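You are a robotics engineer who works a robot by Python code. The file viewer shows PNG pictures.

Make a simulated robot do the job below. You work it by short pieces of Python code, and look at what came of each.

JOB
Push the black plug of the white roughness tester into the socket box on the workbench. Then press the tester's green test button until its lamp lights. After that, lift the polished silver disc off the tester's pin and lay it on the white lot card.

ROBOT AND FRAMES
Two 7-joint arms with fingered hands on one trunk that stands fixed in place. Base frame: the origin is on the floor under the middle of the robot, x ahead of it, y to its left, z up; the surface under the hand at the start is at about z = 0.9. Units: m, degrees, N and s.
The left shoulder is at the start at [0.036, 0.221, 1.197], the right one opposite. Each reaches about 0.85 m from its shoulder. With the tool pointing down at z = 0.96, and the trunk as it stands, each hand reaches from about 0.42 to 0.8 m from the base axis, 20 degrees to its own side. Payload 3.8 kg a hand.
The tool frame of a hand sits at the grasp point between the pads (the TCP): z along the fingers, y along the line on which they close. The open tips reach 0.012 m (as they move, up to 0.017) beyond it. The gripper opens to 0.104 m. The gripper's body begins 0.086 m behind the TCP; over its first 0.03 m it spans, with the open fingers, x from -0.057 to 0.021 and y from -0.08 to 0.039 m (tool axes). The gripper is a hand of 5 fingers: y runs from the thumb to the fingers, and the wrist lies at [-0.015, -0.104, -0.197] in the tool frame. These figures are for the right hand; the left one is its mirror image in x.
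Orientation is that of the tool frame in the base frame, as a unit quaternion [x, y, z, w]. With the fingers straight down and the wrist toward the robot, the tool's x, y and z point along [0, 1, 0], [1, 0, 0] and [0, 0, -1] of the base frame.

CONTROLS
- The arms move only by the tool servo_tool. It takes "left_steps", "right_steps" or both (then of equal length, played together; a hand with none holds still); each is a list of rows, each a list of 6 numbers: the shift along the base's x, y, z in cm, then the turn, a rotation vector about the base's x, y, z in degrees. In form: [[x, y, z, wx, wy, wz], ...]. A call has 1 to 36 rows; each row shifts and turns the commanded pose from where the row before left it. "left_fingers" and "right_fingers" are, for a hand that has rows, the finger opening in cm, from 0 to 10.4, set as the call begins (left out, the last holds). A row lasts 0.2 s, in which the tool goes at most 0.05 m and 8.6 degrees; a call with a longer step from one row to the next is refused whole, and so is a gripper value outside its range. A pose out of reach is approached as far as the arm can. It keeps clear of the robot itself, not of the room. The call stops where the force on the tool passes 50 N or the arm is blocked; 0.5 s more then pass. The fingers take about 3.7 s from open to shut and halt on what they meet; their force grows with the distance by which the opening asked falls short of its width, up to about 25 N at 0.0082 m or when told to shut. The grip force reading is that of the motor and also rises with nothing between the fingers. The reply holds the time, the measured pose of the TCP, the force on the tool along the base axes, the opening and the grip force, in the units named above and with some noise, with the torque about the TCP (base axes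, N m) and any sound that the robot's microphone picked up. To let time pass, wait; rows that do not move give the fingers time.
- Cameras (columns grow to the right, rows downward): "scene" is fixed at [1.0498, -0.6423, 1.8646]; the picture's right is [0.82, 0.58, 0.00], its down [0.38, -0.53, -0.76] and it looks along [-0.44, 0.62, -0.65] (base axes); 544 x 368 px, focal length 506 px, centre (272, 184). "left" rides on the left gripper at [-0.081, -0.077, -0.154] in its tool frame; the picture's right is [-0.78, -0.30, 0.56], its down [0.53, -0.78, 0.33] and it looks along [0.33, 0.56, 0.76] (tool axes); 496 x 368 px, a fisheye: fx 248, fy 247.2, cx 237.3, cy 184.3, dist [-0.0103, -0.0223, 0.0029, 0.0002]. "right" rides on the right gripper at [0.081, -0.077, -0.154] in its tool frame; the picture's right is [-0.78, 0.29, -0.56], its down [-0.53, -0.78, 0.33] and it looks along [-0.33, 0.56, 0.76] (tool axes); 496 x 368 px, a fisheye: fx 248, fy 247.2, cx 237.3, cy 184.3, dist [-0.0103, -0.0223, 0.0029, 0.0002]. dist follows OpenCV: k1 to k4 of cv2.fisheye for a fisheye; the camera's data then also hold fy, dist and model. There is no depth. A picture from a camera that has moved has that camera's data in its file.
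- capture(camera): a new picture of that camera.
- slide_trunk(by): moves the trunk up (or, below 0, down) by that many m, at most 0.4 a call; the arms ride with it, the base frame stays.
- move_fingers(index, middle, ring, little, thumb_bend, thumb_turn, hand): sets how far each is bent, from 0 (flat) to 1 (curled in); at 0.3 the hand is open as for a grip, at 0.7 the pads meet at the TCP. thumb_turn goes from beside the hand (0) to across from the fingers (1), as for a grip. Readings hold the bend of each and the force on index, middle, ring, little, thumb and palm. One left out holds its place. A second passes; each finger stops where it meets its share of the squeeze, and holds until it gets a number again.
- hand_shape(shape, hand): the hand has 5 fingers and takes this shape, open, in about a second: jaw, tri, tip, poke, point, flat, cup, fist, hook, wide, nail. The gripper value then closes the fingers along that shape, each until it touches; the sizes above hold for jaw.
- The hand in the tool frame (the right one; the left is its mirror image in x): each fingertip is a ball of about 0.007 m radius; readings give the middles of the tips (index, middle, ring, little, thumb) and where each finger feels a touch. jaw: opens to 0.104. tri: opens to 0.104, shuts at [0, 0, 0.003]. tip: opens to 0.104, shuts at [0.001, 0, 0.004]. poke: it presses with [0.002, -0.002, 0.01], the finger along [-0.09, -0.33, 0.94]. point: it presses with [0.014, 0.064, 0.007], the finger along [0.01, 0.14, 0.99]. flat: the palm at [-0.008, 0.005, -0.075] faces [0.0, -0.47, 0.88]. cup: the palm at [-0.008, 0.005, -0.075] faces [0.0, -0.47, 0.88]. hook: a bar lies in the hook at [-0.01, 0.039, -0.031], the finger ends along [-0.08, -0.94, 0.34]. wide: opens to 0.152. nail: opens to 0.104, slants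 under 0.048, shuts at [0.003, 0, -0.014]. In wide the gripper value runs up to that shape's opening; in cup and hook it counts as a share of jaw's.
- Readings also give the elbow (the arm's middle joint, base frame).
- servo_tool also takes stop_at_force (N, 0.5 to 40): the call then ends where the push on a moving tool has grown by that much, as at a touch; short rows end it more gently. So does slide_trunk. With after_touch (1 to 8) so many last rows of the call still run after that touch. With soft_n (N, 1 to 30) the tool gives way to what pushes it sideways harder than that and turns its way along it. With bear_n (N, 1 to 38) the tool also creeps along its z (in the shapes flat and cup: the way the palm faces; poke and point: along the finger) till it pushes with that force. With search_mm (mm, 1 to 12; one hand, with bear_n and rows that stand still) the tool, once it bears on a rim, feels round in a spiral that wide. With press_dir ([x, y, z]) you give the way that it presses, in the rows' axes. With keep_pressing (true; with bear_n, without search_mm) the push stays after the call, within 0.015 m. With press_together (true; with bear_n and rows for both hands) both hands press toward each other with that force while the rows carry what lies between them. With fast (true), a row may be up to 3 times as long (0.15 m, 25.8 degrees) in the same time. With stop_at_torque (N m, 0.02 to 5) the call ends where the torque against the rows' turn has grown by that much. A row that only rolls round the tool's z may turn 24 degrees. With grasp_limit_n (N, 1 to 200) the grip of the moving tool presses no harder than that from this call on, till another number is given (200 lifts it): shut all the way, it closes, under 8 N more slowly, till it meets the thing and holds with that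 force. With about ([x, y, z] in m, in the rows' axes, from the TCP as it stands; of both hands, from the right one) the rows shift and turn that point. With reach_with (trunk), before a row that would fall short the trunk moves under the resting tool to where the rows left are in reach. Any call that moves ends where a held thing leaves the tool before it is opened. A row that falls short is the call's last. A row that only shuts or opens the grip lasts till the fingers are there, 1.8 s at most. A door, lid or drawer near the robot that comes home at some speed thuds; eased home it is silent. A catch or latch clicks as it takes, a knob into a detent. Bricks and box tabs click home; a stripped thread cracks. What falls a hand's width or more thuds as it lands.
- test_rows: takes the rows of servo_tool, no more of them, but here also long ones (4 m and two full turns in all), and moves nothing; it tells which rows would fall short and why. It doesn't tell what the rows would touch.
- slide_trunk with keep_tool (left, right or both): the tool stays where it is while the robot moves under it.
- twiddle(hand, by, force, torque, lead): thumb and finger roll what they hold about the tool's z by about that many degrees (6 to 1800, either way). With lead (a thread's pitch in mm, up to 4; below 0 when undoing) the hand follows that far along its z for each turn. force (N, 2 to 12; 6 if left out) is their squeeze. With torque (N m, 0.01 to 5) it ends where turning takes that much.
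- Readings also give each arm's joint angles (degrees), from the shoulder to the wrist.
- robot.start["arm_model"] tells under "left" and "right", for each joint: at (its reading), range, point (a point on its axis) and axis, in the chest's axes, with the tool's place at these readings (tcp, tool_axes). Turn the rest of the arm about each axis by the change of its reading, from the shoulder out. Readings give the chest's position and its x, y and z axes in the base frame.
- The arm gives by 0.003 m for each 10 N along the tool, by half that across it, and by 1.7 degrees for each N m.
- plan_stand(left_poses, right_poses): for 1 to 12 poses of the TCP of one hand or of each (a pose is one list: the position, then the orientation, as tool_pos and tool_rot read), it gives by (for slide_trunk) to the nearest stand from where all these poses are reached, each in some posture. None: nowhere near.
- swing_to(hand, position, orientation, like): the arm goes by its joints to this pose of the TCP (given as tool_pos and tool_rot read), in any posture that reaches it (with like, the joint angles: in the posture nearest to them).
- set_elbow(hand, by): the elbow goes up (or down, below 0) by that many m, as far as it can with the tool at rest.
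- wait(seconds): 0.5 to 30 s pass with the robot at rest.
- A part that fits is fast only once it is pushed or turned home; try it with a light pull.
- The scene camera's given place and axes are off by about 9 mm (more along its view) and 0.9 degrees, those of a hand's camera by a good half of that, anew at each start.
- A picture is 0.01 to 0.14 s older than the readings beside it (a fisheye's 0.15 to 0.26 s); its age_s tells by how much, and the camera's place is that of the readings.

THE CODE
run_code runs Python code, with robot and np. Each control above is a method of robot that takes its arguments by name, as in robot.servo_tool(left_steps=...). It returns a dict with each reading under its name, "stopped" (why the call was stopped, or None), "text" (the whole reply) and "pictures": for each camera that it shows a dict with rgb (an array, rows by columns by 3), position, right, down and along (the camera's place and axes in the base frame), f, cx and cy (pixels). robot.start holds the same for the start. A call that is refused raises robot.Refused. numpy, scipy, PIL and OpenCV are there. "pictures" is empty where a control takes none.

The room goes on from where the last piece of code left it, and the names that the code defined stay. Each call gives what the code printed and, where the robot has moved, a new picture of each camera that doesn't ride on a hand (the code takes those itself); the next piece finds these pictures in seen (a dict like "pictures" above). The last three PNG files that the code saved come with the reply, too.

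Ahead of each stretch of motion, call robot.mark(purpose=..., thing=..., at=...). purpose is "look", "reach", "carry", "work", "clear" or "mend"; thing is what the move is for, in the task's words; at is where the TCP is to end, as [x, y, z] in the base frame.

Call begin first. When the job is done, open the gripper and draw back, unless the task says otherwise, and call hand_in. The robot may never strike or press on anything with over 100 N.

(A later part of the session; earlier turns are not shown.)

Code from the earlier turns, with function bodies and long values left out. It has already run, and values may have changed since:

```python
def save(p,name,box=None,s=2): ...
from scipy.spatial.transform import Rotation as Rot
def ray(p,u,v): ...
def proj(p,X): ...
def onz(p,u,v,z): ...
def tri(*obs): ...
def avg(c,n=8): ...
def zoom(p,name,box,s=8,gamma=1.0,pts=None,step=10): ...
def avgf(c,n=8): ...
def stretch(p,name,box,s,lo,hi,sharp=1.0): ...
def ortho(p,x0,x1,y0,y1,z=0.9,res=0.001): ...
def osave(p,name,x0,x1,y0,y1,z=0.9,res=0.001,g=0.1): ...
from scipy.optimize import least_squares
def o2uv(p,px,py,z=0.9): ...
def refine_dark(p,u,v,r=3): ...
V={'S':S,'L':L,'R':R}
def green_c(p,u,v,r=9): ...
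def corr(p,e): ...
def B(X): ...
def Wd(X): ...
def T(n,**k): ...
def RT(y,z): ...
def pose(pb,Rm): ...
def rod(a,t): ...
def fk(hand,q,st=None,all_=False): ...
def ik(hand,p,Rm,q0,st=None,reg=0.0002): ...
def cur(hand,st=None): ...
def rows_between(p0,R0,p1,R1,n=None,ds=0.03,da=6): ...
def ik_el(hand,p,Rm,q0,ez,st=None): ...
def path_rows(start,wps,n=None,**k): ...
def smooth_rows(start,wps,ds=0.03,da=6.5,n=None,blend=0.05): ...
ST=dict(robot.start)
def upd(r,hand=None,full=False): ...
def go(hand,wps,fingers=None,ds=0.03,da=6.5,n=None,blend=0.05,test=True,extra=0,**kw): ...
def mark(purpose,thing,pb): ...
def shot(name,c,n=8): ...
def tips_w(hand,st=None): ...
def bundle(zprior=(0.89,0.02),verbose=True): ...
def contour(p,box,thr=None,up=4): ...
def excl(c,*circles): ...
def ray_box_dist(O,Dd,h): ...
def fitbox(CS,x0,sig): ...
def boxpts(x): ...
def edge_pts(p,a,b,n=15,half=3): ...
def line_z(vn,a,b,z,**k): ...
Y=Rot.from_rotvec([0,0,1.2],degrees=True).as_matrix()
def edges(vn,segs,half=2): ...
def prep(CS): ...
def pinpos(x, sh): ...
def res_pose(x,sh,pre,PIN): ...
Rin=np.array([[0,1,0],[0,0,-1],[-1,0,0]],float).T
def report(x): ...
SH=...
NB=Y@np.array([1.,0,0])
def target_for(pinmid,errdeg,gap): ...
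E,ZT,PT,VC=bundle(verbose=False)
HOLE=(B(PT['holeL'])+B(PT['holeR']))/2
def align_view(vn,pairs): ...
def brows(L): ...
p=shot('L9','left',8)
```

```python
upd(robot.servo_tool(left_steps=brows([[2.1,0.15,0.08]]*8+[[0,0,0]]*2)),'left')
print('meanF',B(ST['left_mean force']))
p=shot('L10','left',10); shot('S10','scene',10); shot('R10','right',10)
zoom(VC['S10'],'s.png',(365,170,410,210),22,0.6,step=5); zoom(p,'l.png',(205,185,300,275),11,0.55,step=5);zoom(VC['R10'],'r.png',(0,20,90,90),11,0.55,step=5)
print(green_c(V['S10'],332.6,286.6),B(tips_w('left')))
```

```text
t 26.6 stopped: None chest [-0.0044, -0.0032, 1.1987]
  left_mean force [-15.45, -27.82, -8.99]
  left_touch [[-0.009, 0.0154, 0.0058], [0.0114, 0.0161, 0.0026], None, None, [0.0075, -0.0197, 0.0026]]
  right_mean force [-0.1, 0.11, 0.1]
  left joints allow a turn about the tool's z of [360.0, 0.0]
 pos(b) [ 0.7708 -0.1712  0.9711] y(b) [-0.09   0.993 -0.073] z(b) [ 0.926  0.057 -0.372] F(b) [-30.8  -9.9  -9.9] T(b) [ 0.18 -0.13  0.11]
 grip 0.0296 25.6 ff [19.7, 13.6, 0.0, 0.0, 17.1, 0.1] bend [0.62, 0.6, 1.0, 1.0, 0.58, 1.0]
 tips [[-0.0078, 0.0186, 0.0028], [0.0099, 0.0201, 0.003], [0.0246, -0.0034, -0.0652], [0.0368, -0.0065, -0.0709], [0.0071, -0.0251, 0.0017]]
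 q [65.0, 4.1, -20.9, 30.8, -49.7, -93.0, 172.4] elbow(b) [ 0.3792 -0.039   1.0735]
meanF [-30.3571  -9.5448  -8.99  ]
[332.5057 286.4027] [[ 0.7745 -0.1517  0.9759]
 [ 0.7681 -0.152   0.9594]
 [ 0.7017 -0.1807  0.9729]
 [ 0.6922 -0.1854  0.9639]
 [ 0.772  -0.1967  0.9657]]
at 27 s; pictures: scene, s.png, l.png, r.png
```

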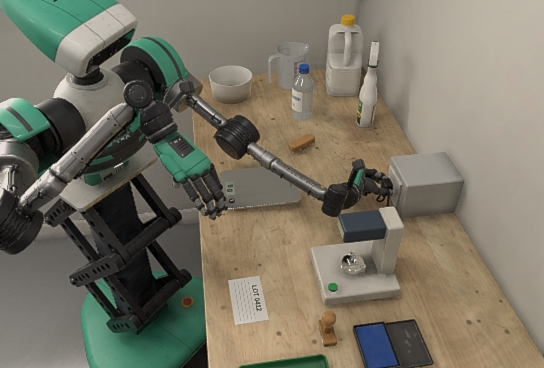

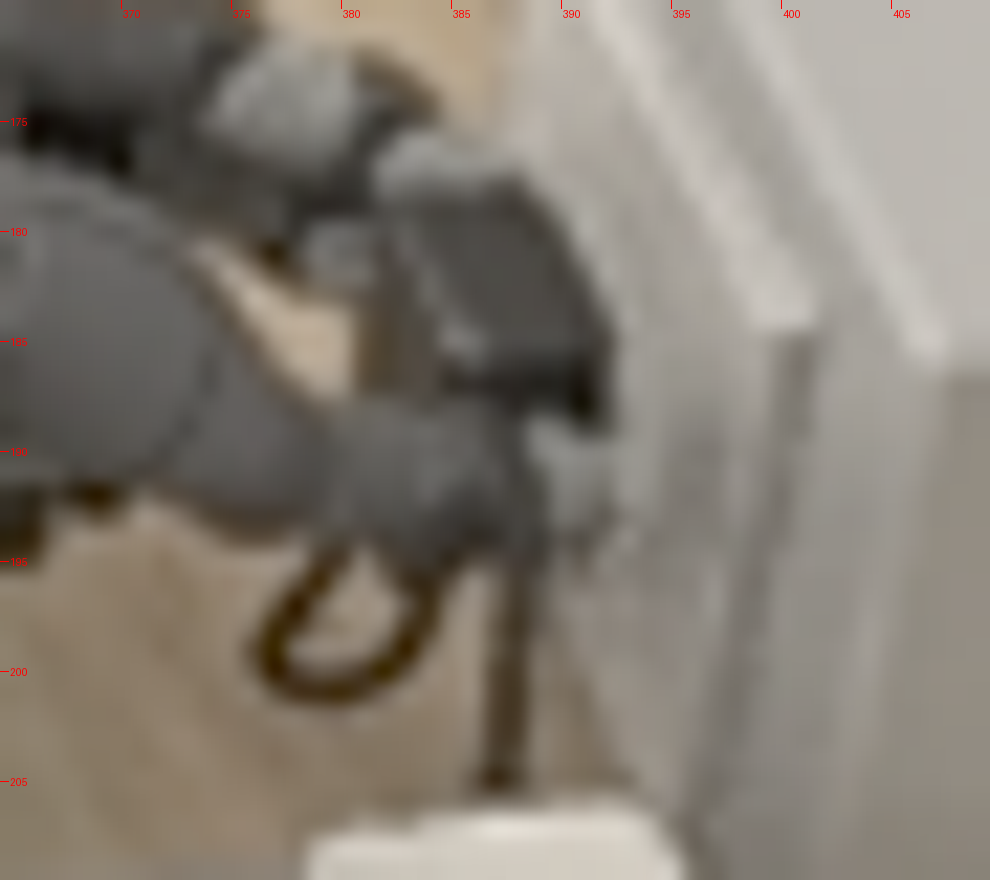

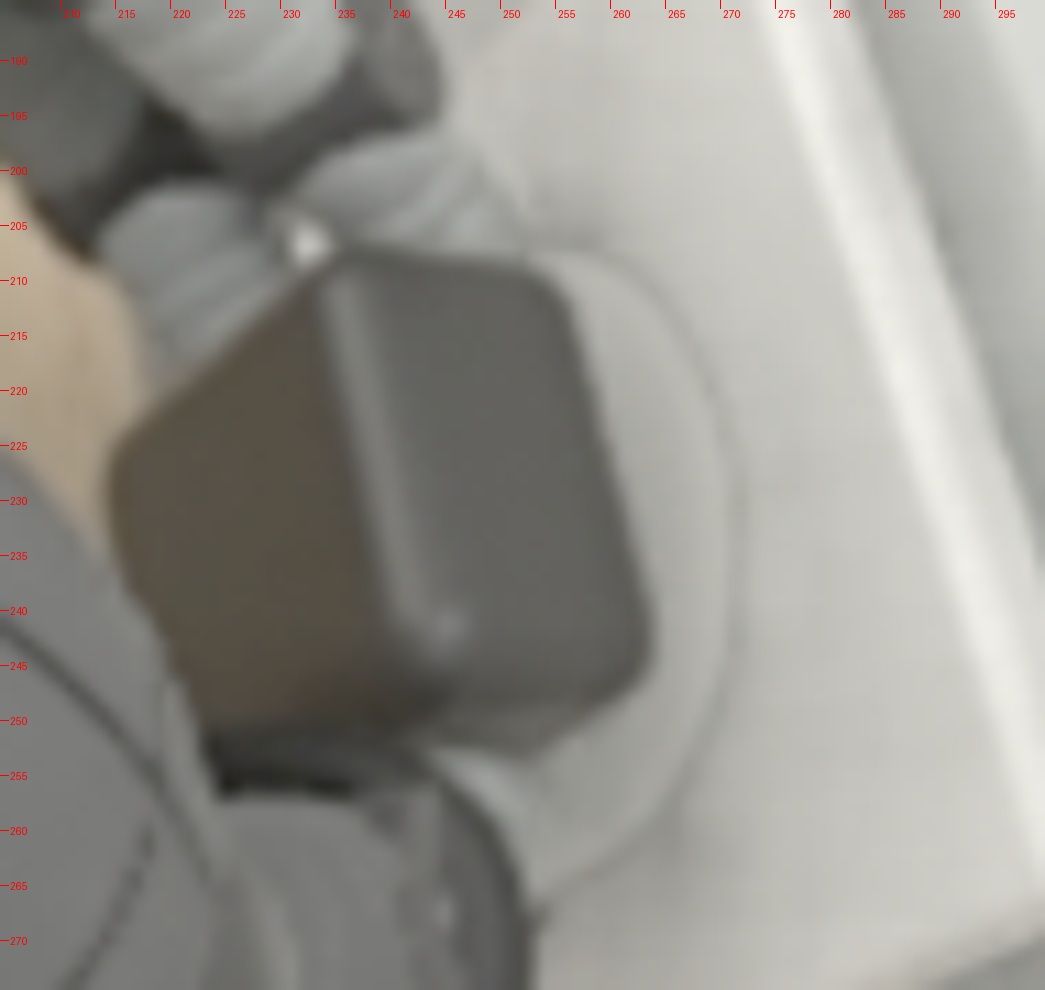

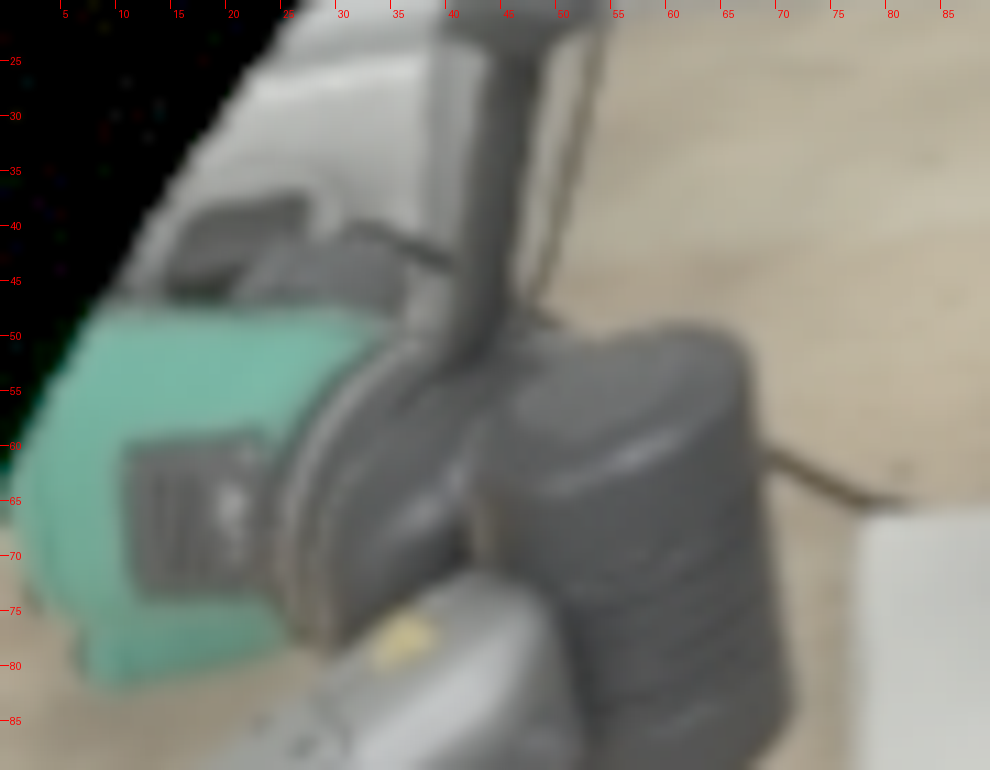

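```python
CS10={'L10':edges('L10',[((215,225),(233,208.5)),((236,207),(253,209)),((256,212),(264,241)),((263,247),(253,253)),((214,229),(217,239))]),
'S10':edges('S10',[((383,178.3),(388,177.5)),((389,178.3),(392.5,185)),((380.5,184),(380.2,187))],1.5),
'R10':edges('R10',[((18,38),(27,36.6)),((16.5,39),(14,44)),((27.7,37),(27.5,41))],1.5)}
Rs=Rot.from_matrix(Y@Rin).as_rotvec()
for vs in (['S10'],['L10'],['R10'],['L10','S10','R10']):
    pre=prep({v:CS10[v] for v in vs})
    s=least_squares(lambda x:res_pose(np.r_[HOLE-NB*x[0],Rs],SH,pre,[]),[0.013],loss='soft_l1',x_scale=.001,jac='3-point'); print(vs,'gap mm',(s.x[0]-SH[2])*1000,np.sqrt((s.fun**2).mean()))
s=least_squares(lambda x:res_pose(x,SH,pre,[]),np.r_[HOLE-NB*.013,Rs],loss='soft_l1',x_scale=[.001]*3+[.03]*3,jac='3-point'); report(s.x)
circ=[Wd(HOLE+Y@np.array([0,np.cos(t),np.sin(t)])*0.026) for t in np.linspace(0,6.28,40)]
zoom(VC['L10'],'l.png',(205,185,300,275),11,0.55,step=5,pts=proj(VC['L10'],circ))
zoom(VC['R10'],'r.png',(65,5,170,145),7)
```

```text
['S10'] gap mm 3.806168708790272 0.2147107648990994
['L10'] gap mm 2.368533017950888 2.0171035063629206
['R10'] gap mm 3.130858848253853 0.48285069989901636
['L10', 'S10', 'R10'] gap mm 2.4462072953866447 1.7770037102685945
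ctr [ 0.7698 -0.1758  0.9624] err rot (about u,w,z) [ 0.7595 -0.7491 -0.5148] pins [[ 0.7984 -0.185   0.9628]
 [ 0.7982 -0.166   0.963 ]]
at 27 s; pictures: l.png, r.png
```

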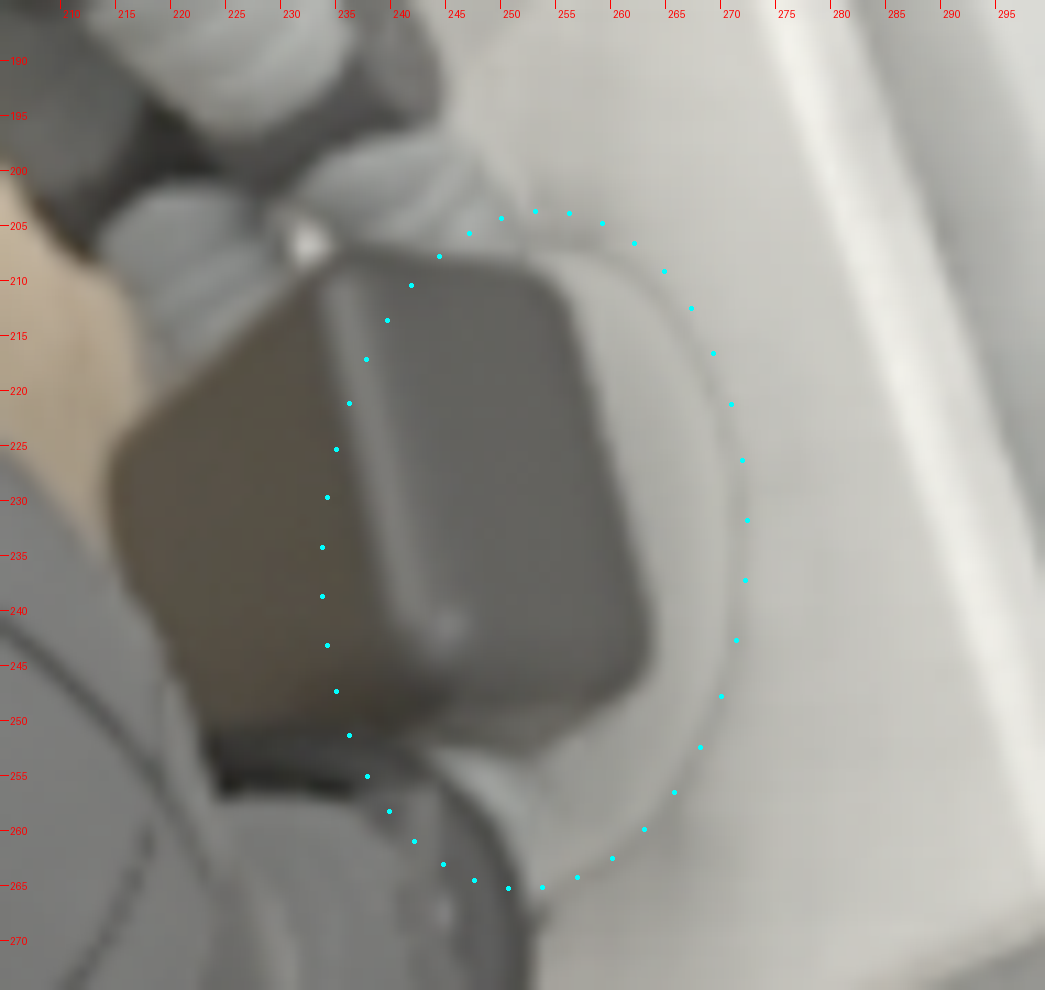

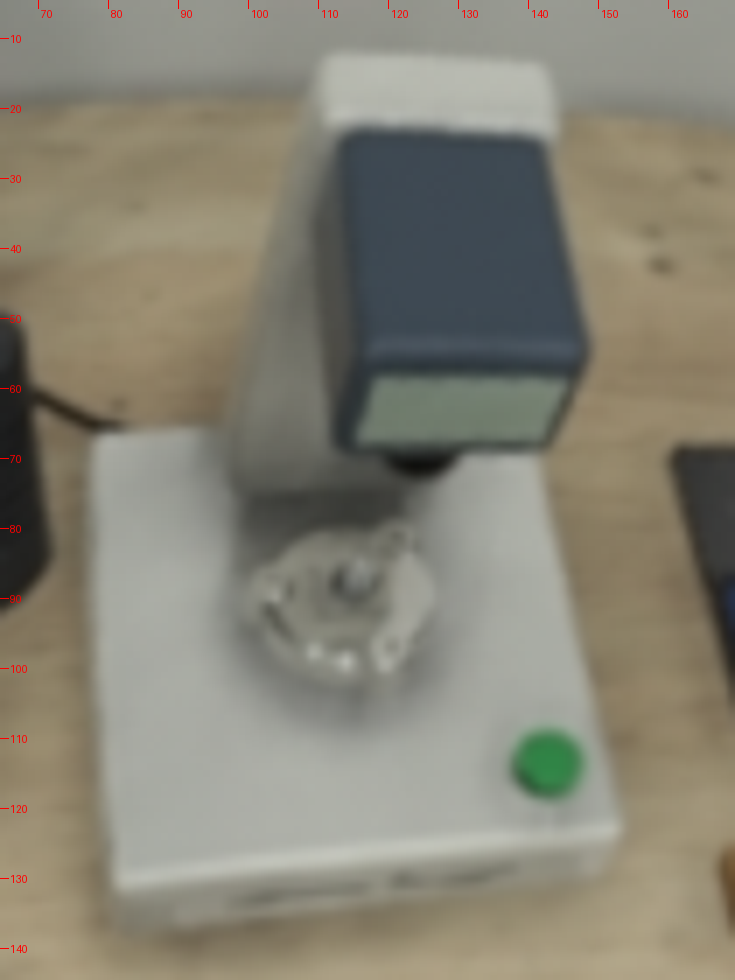

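```python
mark('work','black plug',[0.765,-0.172,0.969])
upd(robot.servo_tool(left_steps=brows([[-4,-0.7,-0.7]]*3+[[-2.5,0,0],[0,0,0],[0,0,0]]),left_fingers=4.0),'left')
print('meanF',B(ST['left_mean force']))
p=shot('L11','left',8); shot('S11','scene',8)
zoom(VC['S11'],'s.png',(365,170,410,210),22,0.6,step=5); zoom(p,'l.png',(195,185,300,300),9,0.55,step=5)
print(B(tips_w('left')))
```

```text
t 28.3 stopped: None chest [0.0003, -0.0013, 1.1986]
  left_mean force [2.36, -8.41, -6.5]
  right_mean force [0.12, 0.05, -0.23]
  left joints allow a turn about the tool's z of [360.0, 0.0]
 pos(b) [ 0.767  -0.1722  0.9668] y(b) [-0.083  0.994 -0.068] z(b) [ 0.929  0.052 -0.367] F(b) [-4.2 -9.  -6.6] T(b) [ 0.41 -0.12 -0.08]
 grip 0.0426 0.0 ff [0.0, 0.0, 0.0, 0.0, 0.0, 0.0] bend [0.54, 0.54, 0.95, 0.96, 0.54, 1.0]
 tips [[-0.0076, 0.0271, 0.0041], [0.0077, 0.0267, 0.0032], [0.025, -0.0067, -0.0547], [0.036, -0.0082, -0.062], [0.0014, -0.0311, 0.0035]]
 q [62.0, 4.9, -21.2, 36.3, -50.2, -94.5, 170.8] elbow(b) [ 0.3747 -0.0328  1.0565]
meanF [-4.0772 -7.7249 -6.5   ]
[[ 0.7713 -0.1443  0.9705]
 [ 0.765  -0.1462  0.9567]
 [ 0.7077 -0.184   0.9641]
 [ 0.6971 -0.1869  0.9567]
 [ 0.7723 -0.203   0.9663]]
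at 28 s; pictures: scene, s.png, l.png
```

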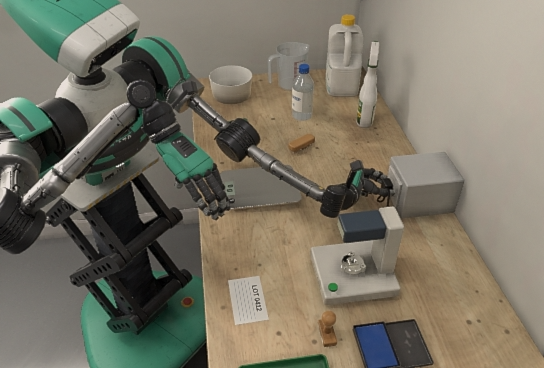

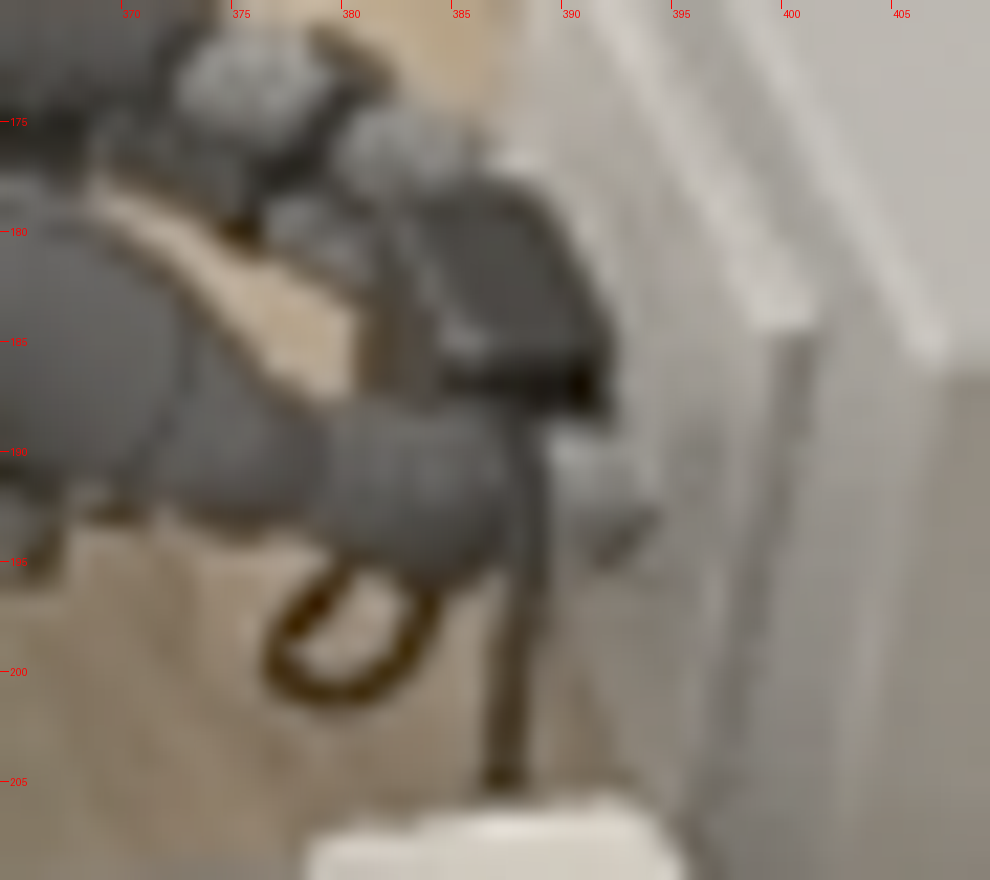

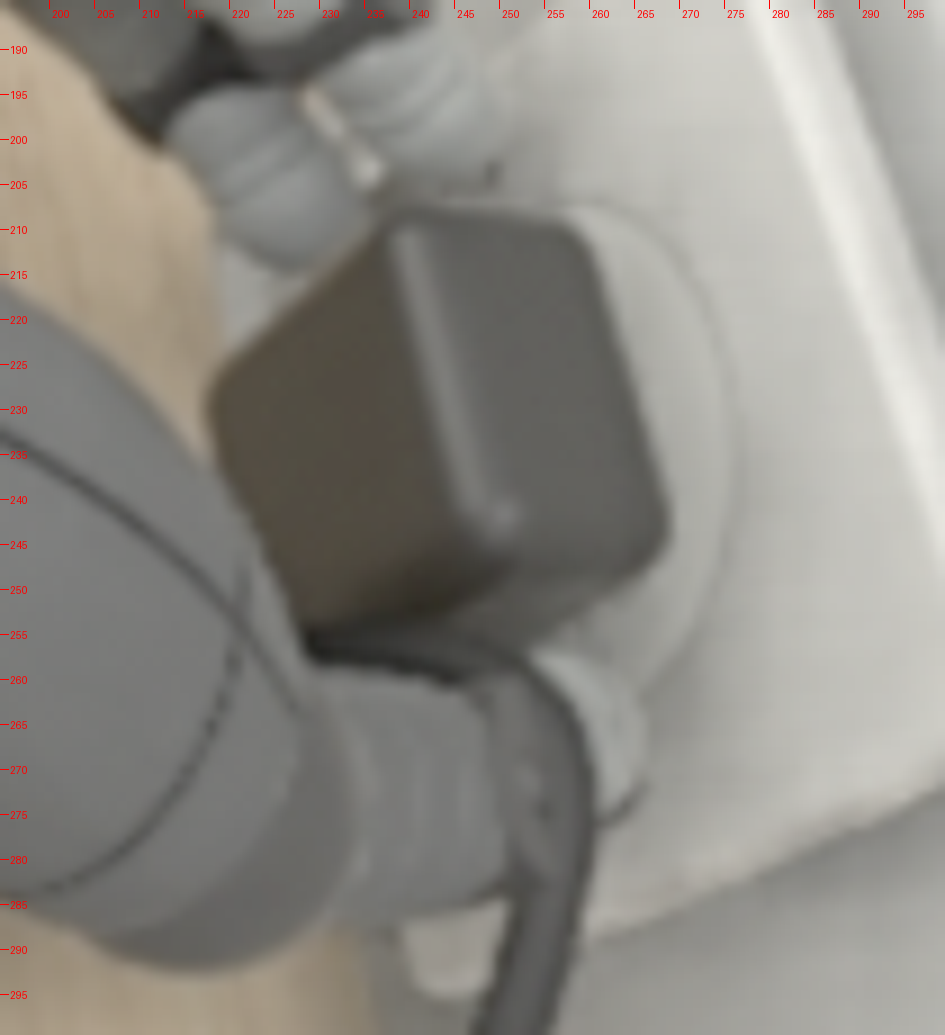

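```python
mark('clear','black plug',[0.735,-0.175,0.953])
rows=brows([[-1,-1,-4],[-2,-1.5,-5],[-3,-1.5,-5],[-5,-1,-3],[-6,0,-1],[-6,0,0],[-6,0,0],[-4,0,0],[0,0,0],[0,0,0]])
print(robot.test_rows(left_steps=rows)['text'][:200])
upd(robot.servo_tool(left_steps=rows,left_fingers=5.2),'left')
print('meanF',B(ST['left_mean force']))
p=shot('L12','left',8); shot('S12','scene',8)
zoom(VC['S12'],'s.png',(345,165,410,220),16,0.6,step=5); zoom(p,'l.png',(195,170,335,330),6,0.55)
print(B(tips_w('left')))
```

```text
every row is in reach
left fingertips at the last pose, as now bent (base frame): [[0.637, 0.407, 0.957], [0.633, 0.402, 0.942], [0.618, 0.334, 0.951], [0.612, 0.325, 0.943], [0.678, 0.365, 0.954]]
t 30.4 stopped: None chest [-0.0036, -0.0015, 1.1997]
  left_mean force [-0.18, 0.61, 0.24]
  right_mean force [-0.62, -0.24, -0.5]
  left joints allow a turn about the tool's z of [360.0, -10.0]
 pos(b) [ 0.738  -0.1717  0.9543] y(b) [-0.086  0.993 -0.08 ] z(b) [ 0.928  0.051 -0.369] F(b) [0.1 0.2 1.1] T(b) [ 0.01 -0.01 -0.02]
 grip 0.0523 0.1 ff [0.0, 0.0, 0.0, 0.0, 0.0, 0.1] bend [0.5, 0.5, 0.95, 0.96, 0.5, 1.0]
 tips [[-0.0085, 0.0328, 0.0036], [0.0083, 0.0328, 0.0039], [0.025, -0.0067, -0.0547], [0.036, -0.0082, -0.062], [0.0001, -0.0345, 0.0026]]
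 q [55.5, 4.7, -21.5, 46.0, -50.9, -98.9, 170.1] elbow(b) [ 0.3624 -0.0205  1.0288]
meanF [0.2893 0.5664 0.24  ]
[[ 0.7416 -0.138   0.9582]
 [ 0.7358 -0.1398  0.9426]
 [ 0.6788 -0.1838  0.9519]
 [ 0.6681 -0.1868  0.9445]
 [ 0.7434 -0.2058  0.956 ]]
at 30 s; pictures: scene, s.png, l.png
```

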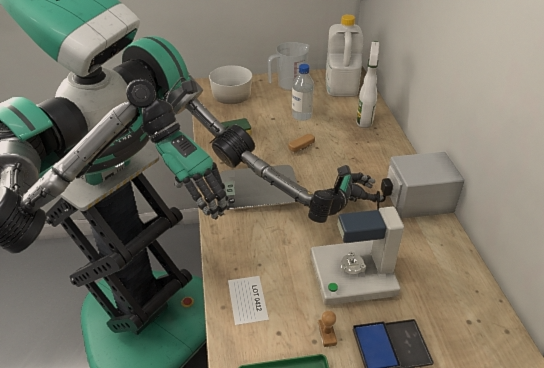

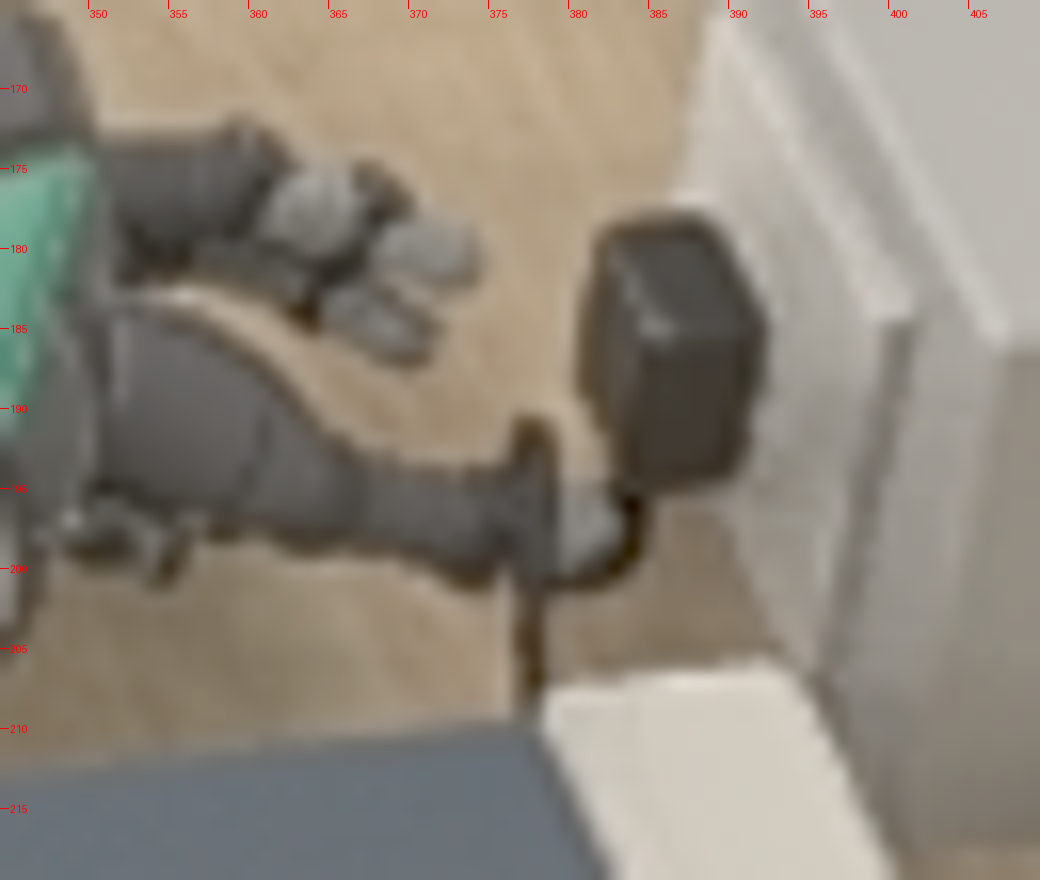

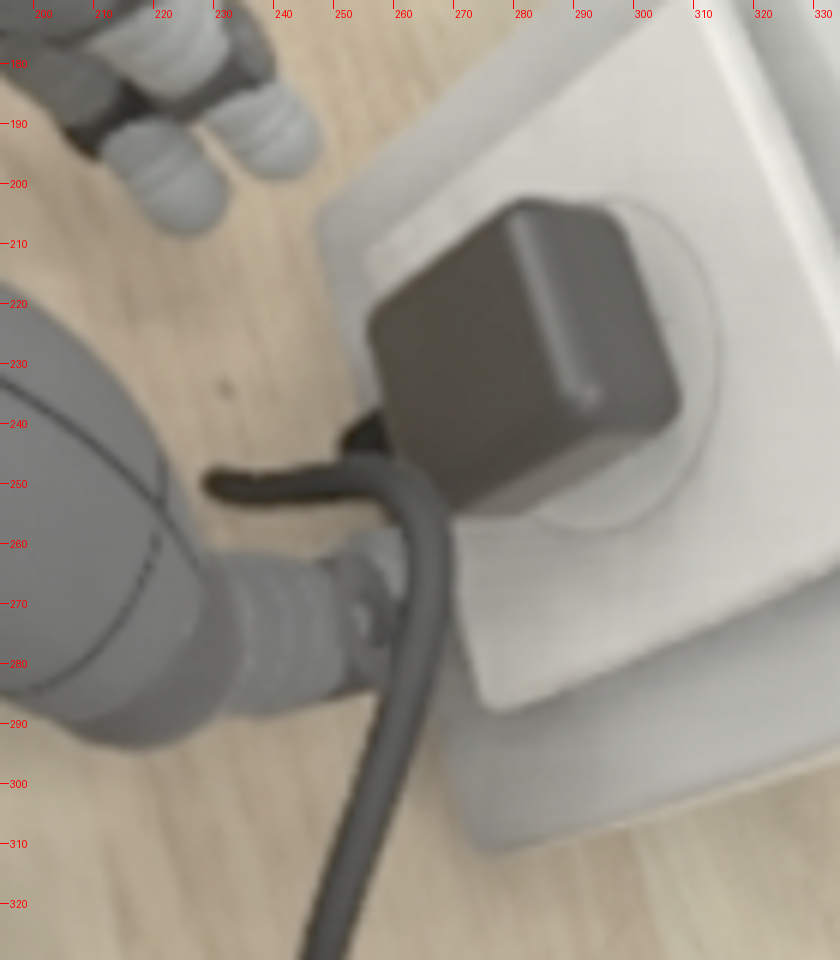

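```python
mark('clear','black plug',[0.708,-0.172,0.950])
rows=brows([[-4,0,-2,0,1,0],[-8,0,-2,0,1.5,0],[-9,0,-1,0,1.5,0],[-7,0,0,0,1.5,0],[-3,0,0,0,1,0],[0,0,0],[0,0,0]])
print(robot.test_rows(left_steps=rows)['text'][:200])
upd(robot.servo_tool(left_steps=rows),'left')
print('meanF',B(ST['left_mean force']))
p=shot('L13','left',8); shot('S13','scene',8)
zoom(VC['S13'],'s.png',(345,165,410,220),16,0.6,step=5); zoom(p,'l.png',(195,170,375,350),5,0.55)
print(B(tips_w('left')))
```

```text
every row is in reach
left fingertips at the last pose, as now bent (base frame): [[0.61, 0.39, 0.951], [0.606, 0.383, 0.937], [0.596, 0.312, 0.953], [0.589, 0.303, 0.946], [0.658, 0.342, 0.949]]
t 31.9 stopped: None chest [-0.0037, -0.0014, 1.1997]
  left_mean force [-0.22, 0.05, -0.18]
  right_mean force [-0.26, 0.1, 0.03]
  left joints allow a turn about the tool's z of [360.0, -20.0]
 pos(b) [ 0.706  -0.1717  0.9485] y(b) [-0.102  0.993 -0.066] z(b) [ 0.878  0.059 -0.474] F(b) [-0.5 -0.5 -0.1] T(b) [ 0.01 -0.02  0.01]
 grip 0.0524 0.0 ff [0.0, 0.0, 0.0, 0.0, 0.0, 0.0] bend [0.5, 0.5, 0.95, 0.96, 0.5, 1.0]
 tips [[-0.0085, 0.0328, 0.0036], [0.0083, 0.0328, 0.0039], [0.025, -0.0067, -0.0547], [0.036, -0.0082, -0.062], [0.0001, -0.0345, 0.0026]]
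 q [51.4, 4.3, -20.2, 55.8, -49.1, -105.3, 162.3] elbow(b) [ 0.3525 -0.0129  1.013 ]
meanF [-0.1252  0.1877 -0.18  ]
[[ 0.7098 -0.138   0.9521]
 [ 0.7022 -0.1398  0.9372]
 [ 0.6469 -0.1842  0.9529]
 [ 0.6355 -0.1873  0.9469]
 [ 0.7117 -0.2058  0.9495]]
at 32 s; pictures: scene, s.png, l.png
```

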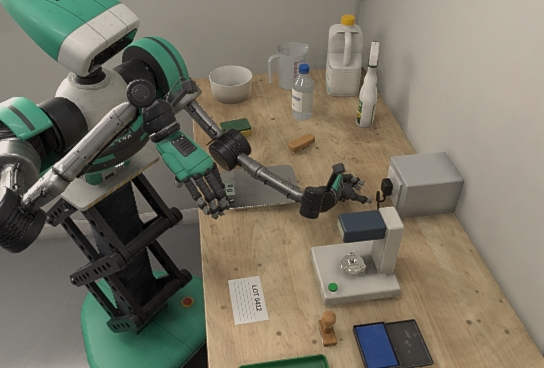

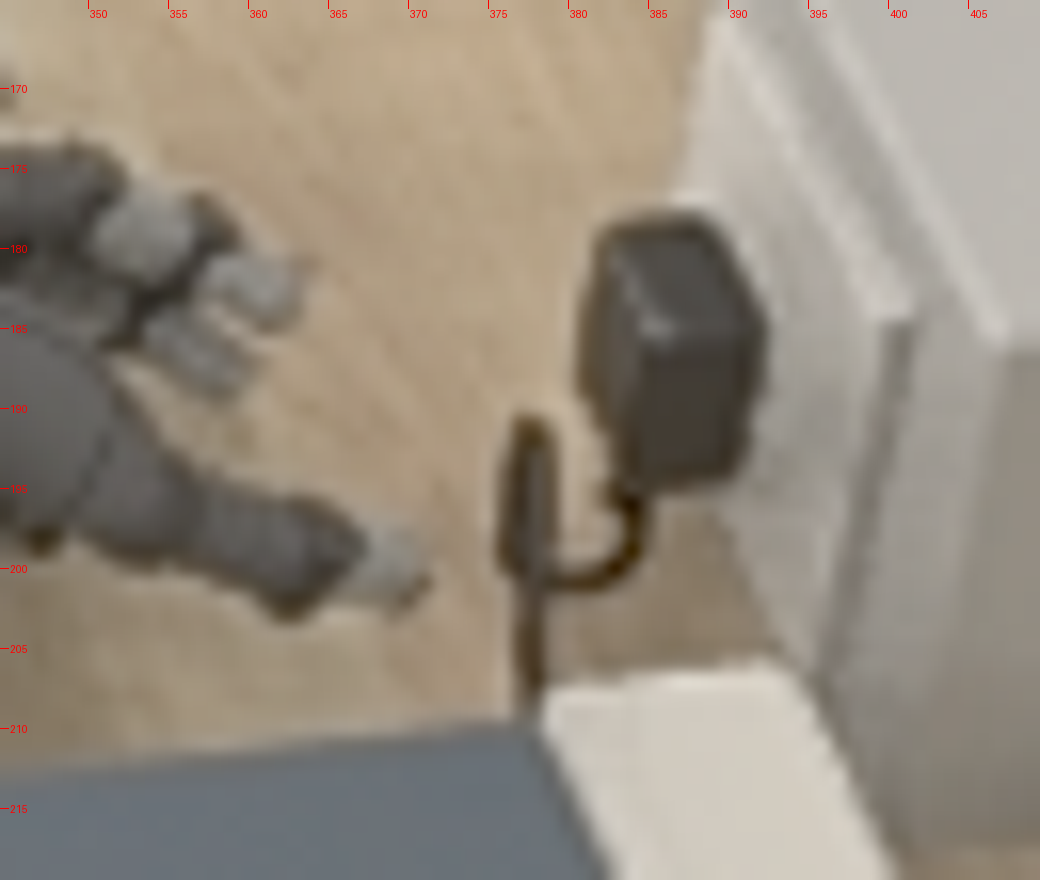

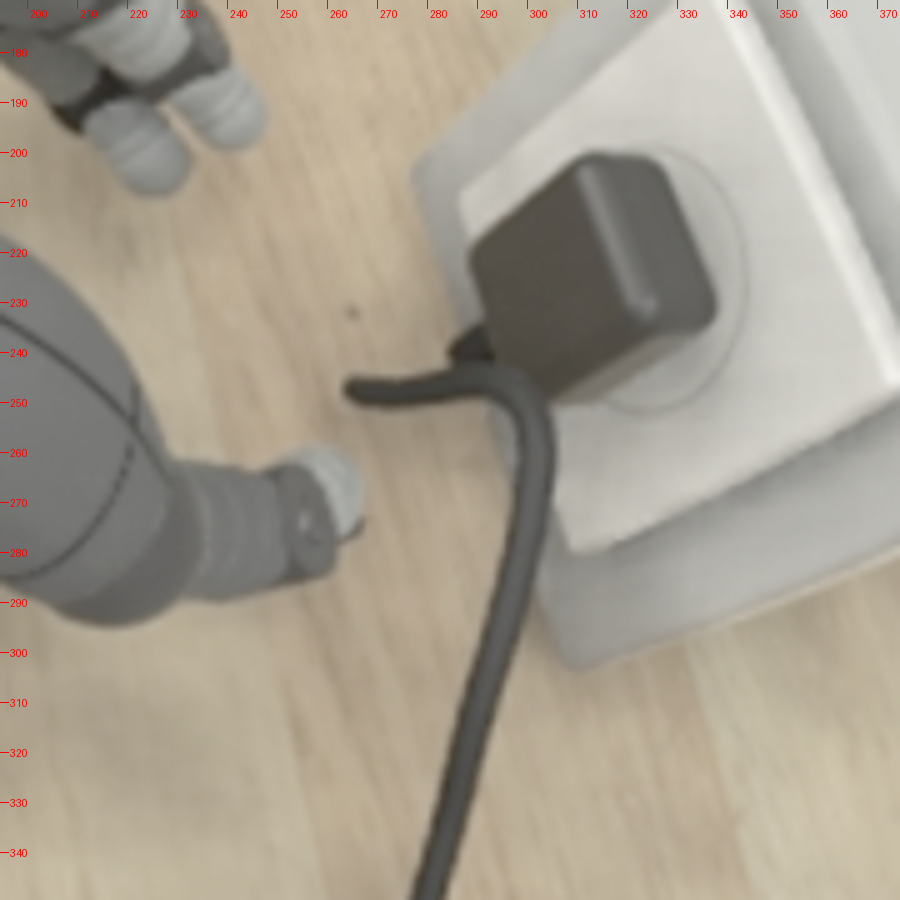

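```python
T('cord top',L13=(299,249),S13=(377.7,191.3)); T('cord low',L13=(266,247),S13=(379,200.5))
Rpush=Rot.from_rotvec([0,0,10],degrees=True).as_matrix()@RT([0,1,0],[np.cos(np.radians(21)),0,-np.sin(np.radians(21))])
mark('reach','black plug',[0.745,-0.172,0.968])
upd(robot.hand_shape(shape='poke',hand='left'),'left')
tip=np.array(ST['left_fingertips'][0]); off=B(Rpush@tip); print(off)
ball=np.array([0.7575-0.007,-0.1725,0.965])
print(robot.test_rows(left_steps=path_rows(cur('left'),[(Wd(ball-off-NB*0.012),Rpush),(Wd(ball-off+NB*0.015),Rpush)],5))['text'][:300])
```

```text
cord top [0.6712 0.3619 0.9712] bench [ 0.736  -0.1995  0.9712] [0.4 0.4]
cord low [0.6657 0.3971 0.9074] bench [ 0.7562 -0.1702  0.9074] [1.3 1.3]
t 33.5 stopped: None chest [-0.0036, -0.0016, 1.1997]
 pos(b) [ 0.7067 -0.1712  0.9484] y(b) [-0.104  0.992 -0.068] z(b) [ 0.878  0.06  -0.474] F(b) [-0.4 -0.4 -0.7] T(b) [ 0.01  0.01 -0.03]
 grip 0.0 0.0 ff [0.1, 0.0, 0.1, 0.0, 0.0, 0.1] bend [0.68, 0.9, 0.92, 0.93, 1.0, 0.94]
 tips [[-0.0018, 0.004, 0.0043], [0.0089, -0.004, -0.043], [0.025, -0.0074, -0.0494], [0.0381, -0.008, -0.0563], [-0.0108, 0.0, -0.0369]]
 q [51.3, 4.3, -20.1, 55.9, -49.1, -105.3, 162.3] elbow(b) [ 0.3525 -0.0129  1.013 ]
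[0.0039 0.0047 0.0001]
left hand would fall short: row 7, 9 (row 7: joint 7 at its end (1 is at the shoulder); short by 0.005 m and 0.0 degrees; the last pose is in reach with the trunk moved by -0.1 m; with reach_with the robot looks for a place from which the rows are in reach)
left fingertips at the last pose, as now b
at 34 s; pictures: scene
```

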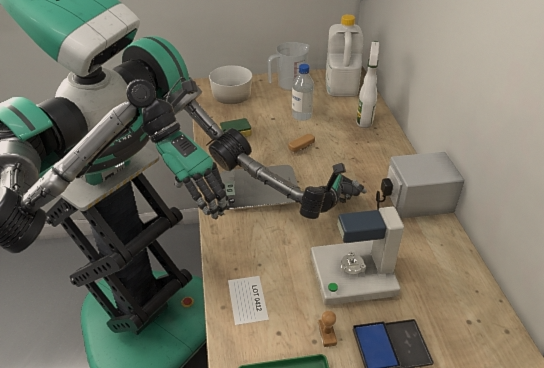

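```python
Rpush=Rot.from_rotvec([0,0,6],degrees=True).as_matrix()@RT([0,1,0],[np.cos(np.radians(23)),0,-np.sin(np.radians(23))])
off=B(Rpush@tip)
rows=smooth_rows(cur('left'),[(Wd(ball-off-NB*0.012),Rpush)],ds=0.007)[:]
rows+=brows([[2.5,0.05,0]]*10)
t=robot.test_rows(left_steps=rows)['text'];print(t[:200])
if t.startswith('every'):
    mark('work','black plug',ball-off+NB*0.003)
    upd(robot.servo_tool(left_steps=rows+[[0.]*6]*2),'left'); print('meanF',B(ST['left_mean force']))
    p=shot('L14','left',8); shot('S14','scene',10)
    zoom(VC['S14'],'s.png',(345,165,410,220),16,0.6,step=5); zoom(p,'l.png',(195,170,315,300),7,0.55)
    print(B(tips_w('left')))
```

```text
every row is in reach
left fingertips at the last pose, as now bent (base frame): [[0.672, 0.401, 0.965], [0.648, 0.36, 0.973], [0.641, 0.348, 0.961], [0.634, 0.339, 0.952], [0.653, 0.372, 0.989]]
t 37.6 stopped: None chest [-0.0068, -0.0027, 1.1995]
  left_mean force [-18.0, -15.1, -1.18]
  left_touch [[-0.0048, 0.0051, 0.0109], None, None, None, None]
  right_mean force [0.04, -0.31, 0.05]
  left joints allow a turn about the tool's z of [360.0, 0.0]
  heard snap
 pos(b) [ 0.7481 -0.1789  0.966 ] y(b) [-0.105  0.995 -0.   ] z(b) [ 0.913  0.096 -0.396] F(b) [-23.8   1.2  -1.6] T(b) [-0.01 -0.    0.16]
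 grip 0.0 0.0 ff [23.8, 0.0, 0.0, 0.0, 0.0, 0.0] bend [0.71, 0.93, 0.95, 0.96, 1.0, 1.0]
 tips [[-0.0017, 0.0017, 0.0033], [0.0086, -0.0036, -0.0471], [0.0247, -0.0068, -0.0555], [0.0374, -0.0074, -0.0614], [-0.0059, -0.0029, -0.041]]
 q [64.5, 1.9, -21.7, 30.2, -51.5, -96.7, 170.3] elbow(b) [ 0.3698 -0.0478  1.0663]
meanF [-23.4509   1.4372  -1.18  ]
[[ 0.7516 -0.1768  0.9663]
 [ 0.7021 -0.1874  0.9768]
 [ 0.6884 -0.192   0.9653]
 [ 0.6781 -0.1937  0.956 ]
 [ 0.7133 -0.1855  0.9877]]
at 38 s; pictures: scene, s.png, l.png
```

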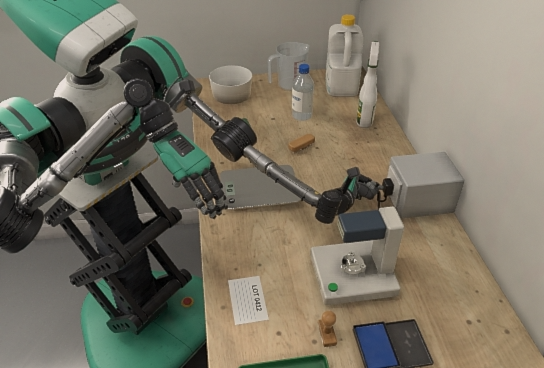

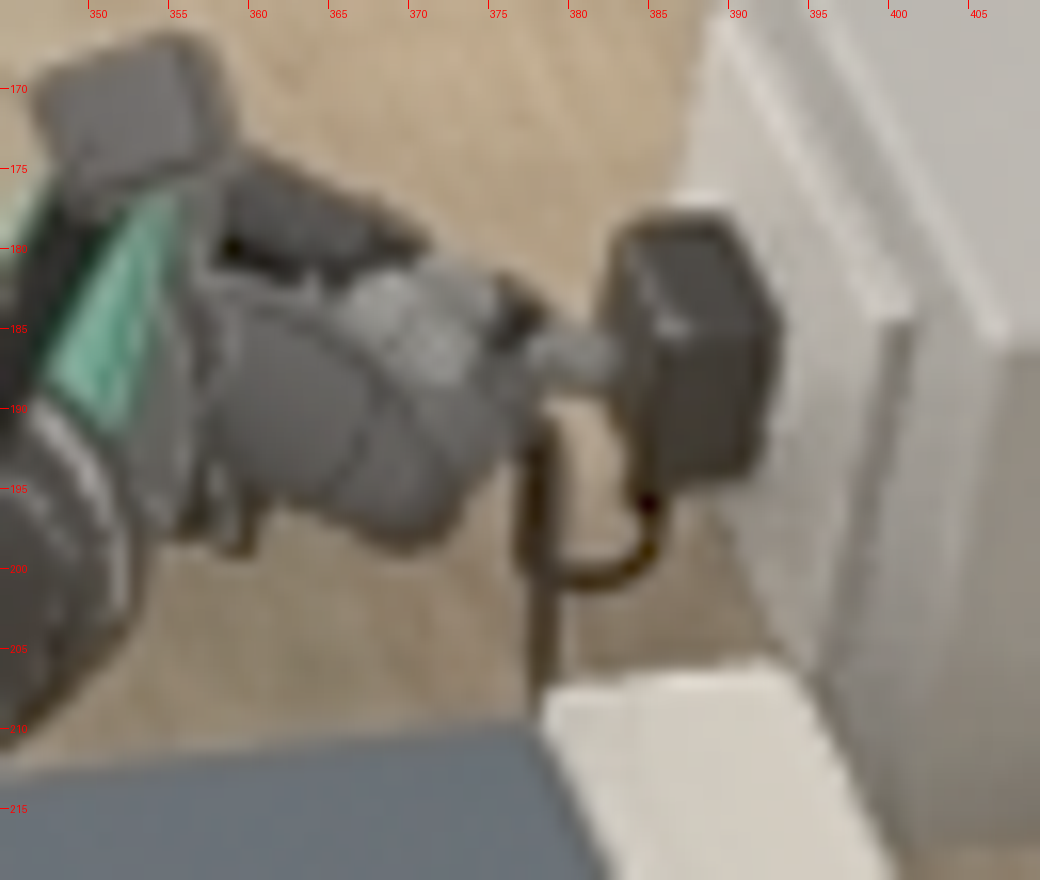

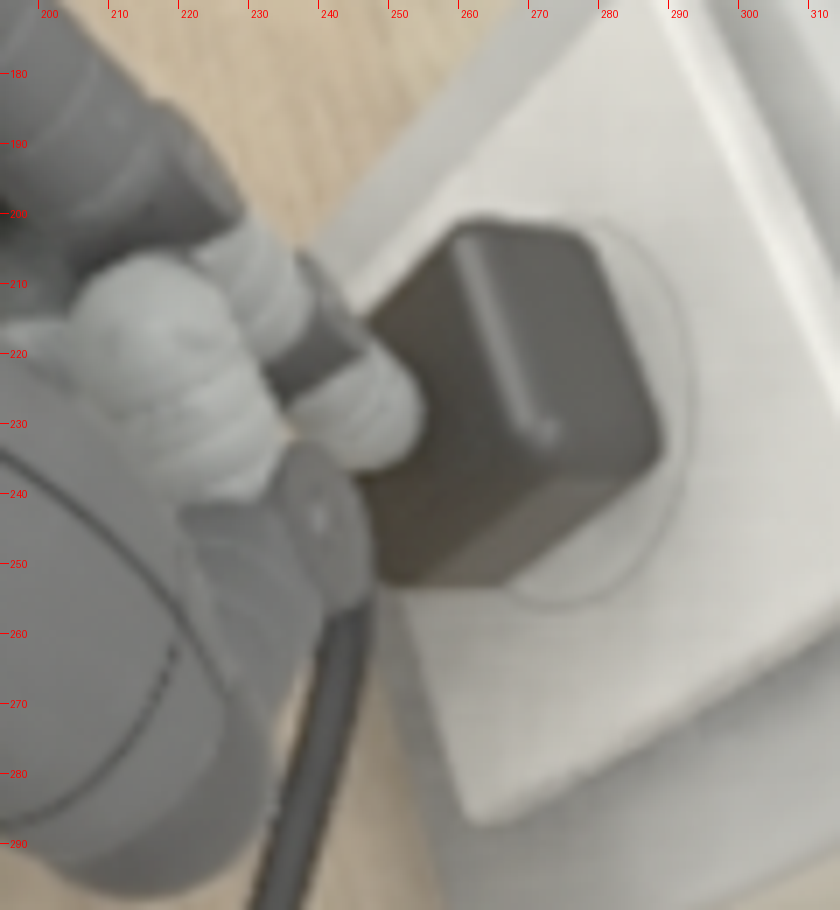

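```python
Rrest=RT([0.75,-0.66,0],[0,0,-1])
p0=B(cur('left')[0])
Rmid=(Rot.from_rotvec(0.3*Rot.from_matrix(Rrest@Rpush.T).as_rotvec())*Rot.from_matrix(Rpush)).as_matrix()
wps=[(p0+[-0.045,0.003,0.012],Rpush),([0.67,-0.15,1.03],Rmid),([0.61,-0.10,1.07],Rrest)]
rows=smooth_rows(cur('left'),[(Wd(p),Rm) for p,Rm in wps],ds=0.018,da=7,blend=0.04)
def trace(hand,rows,pts):
    p,Rm=cur(hand); out=[]
    for r in rows:
        p=p+np.array(r[:3])/100; Rm=Rot.from_rotvec(r[3:],degrees=True).as_matrix()@Rm; out.append(np.concatenate([B(p+Rm@np.array(q)) for q in pts]))
    return np.array(out)
print(len(rows)); print(trace('left',rows,[[0,0,0],[-0.081,-0.077,-0.154],[0.015,-0.104,-0.197]])[::2].round(3))
print(robot.test_rows(left_steps=rows)['text'][:300])
```

```text
26
[[ 0.743 -0.179  0.968  0.642 -0.267  1.103  0.568 -0.301  1.032]
 [ 0.716 -0.176  0.975  0.614 -0.264  1.11   0.54  -0.297  1.039]
 [ 0.697 -0.17   0.989  0.59  -0.256  1.121  0.509 -0.275  1.05 ]
 [ 0.686 -0.162  1.005  0.571 -0.242  1.134  0.485 -0.237  1.068]
 [ 0.676 -0.154  1.021  0.554 -0.227  1.148  0.468 -0.198  1.089]
 [ 0.666 -0.147  1.032  0.54  -0.211  1.159  0.458 -0.159  1.11 ]
 [ 0.658 -0.14   1.038  0.528 -0.195  1.165  0.455 -0.122  1.13 ]
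 [ 0.65  -0.133  1.043  0.518 -0.179  1.173  0.46  -0.09   1.151]
 [ 0.642 -0.127  1.049  0.511 -0.162  1.182  0.47  -0.062  1.175]
 [ 0.634 -0.12   1.054  0.505 -0.147  1.191  0.484 -0.041  1.199]
 [ 0.626 -0.113  1.059  0.502 -0.133  1.202  0.502 -0.026  1.223]
 [ 0.618 -0.107  1.065  0.499 -0.12   1.213  0.522 -0.02   1.246]
 [ 0.611 -0.101  1.069  0.499 -0.112  1.222  0.539 -0.019  1.264]]
every row is in reach
left fingertips at the last pose, as now bent (base frame): [[0.519, 0.356, 1.066], [0.514, 0.367, 1.116], [0.51, 0.383, 1.125], [0.509, 0.395, 1.13], [0.515, 0.352, 1.11]]
at 38 s; pictures: scene
```

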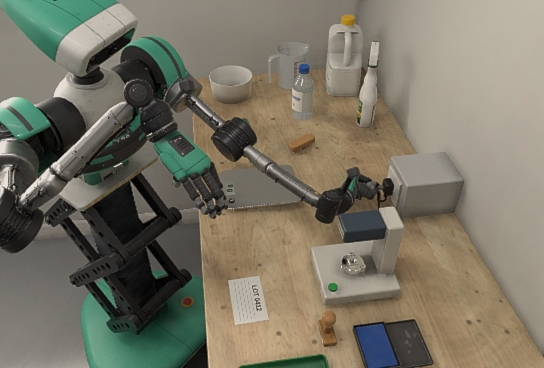

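```python
mark('clear','black plug',[0.61,-0.10,1.07])
upd(robot.servo_tool(left_steps=rows),'left')
p=shot('L15','left',12); shot('S15','scene',12); shot('R15','right',12)
CS15={'S15':edges('S15',[((384,177.8),(389.5,177.3)),((390.5,178.3),(393.7,184)),((393.6,186),(392,194)),((391,195),(386.5,195.3)),((383,179),(381.5,186)),((381.5,188),(384,194))],1.5)}
s=least_squares(lambda x:res_pose(np.r_[HOLE-NB*x[0],Rs],SH,prep(CS15),[]),[0.013],loss='soft_l1',x_scale=.001,jac='3-point'); print('gap mm',(s.x[0]-SH[2])*1000)
save(p,'l.png'); uv=proj(p,Wd([0.612,-0.413,0.96])).astype(int); zoom(p,'l2.png',(uv[0]-70,max(0,uv[1]-70),uv[0]+60,uv[1]+60),8); zoom(VC['R15'],'r.png',(0,5,170,145),6)
```

```text
t 43.3 stopped: None chest [-0.0034, 0.0009, 1.1995]
  left joints allow a turn about the tool's z of [110.0, -150.0]
 pos(b) [ 0.6216 -0.097   1.0694] y(b) [ 0.751 -0.66  -0.006] z(b) [-0.01  -0.002 -1.   ] F(b) [-0.2 -0.4  0.2] T(b) [-0.01  0.01 -0.01]
 grip 0.0 0.0 ff [0.0, 0.1, 0.0, 0.0, 0.1, 0.1] bend [0.71, 0.93, 0.95, 0.96, 1.0, 1.0]
 tips [[-0.0034, -0.0003, 0.0037], [0.0086, -0.0036, -0.0471], [0.0247, -0.0068, -0.0555], [0.0374, -0.0074, -0.0614], [-0.0059, -0.0029, -0.041]]
 q [41.7, 55.7, -8.9, 108.3, 53.9, -93.4, 22.0] elbow(b) [0.4319 0.224  1.0783]
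gap mm 0.6557767383873064
at 43 s; pictures: scene, l.png, l2.png, r.png
```

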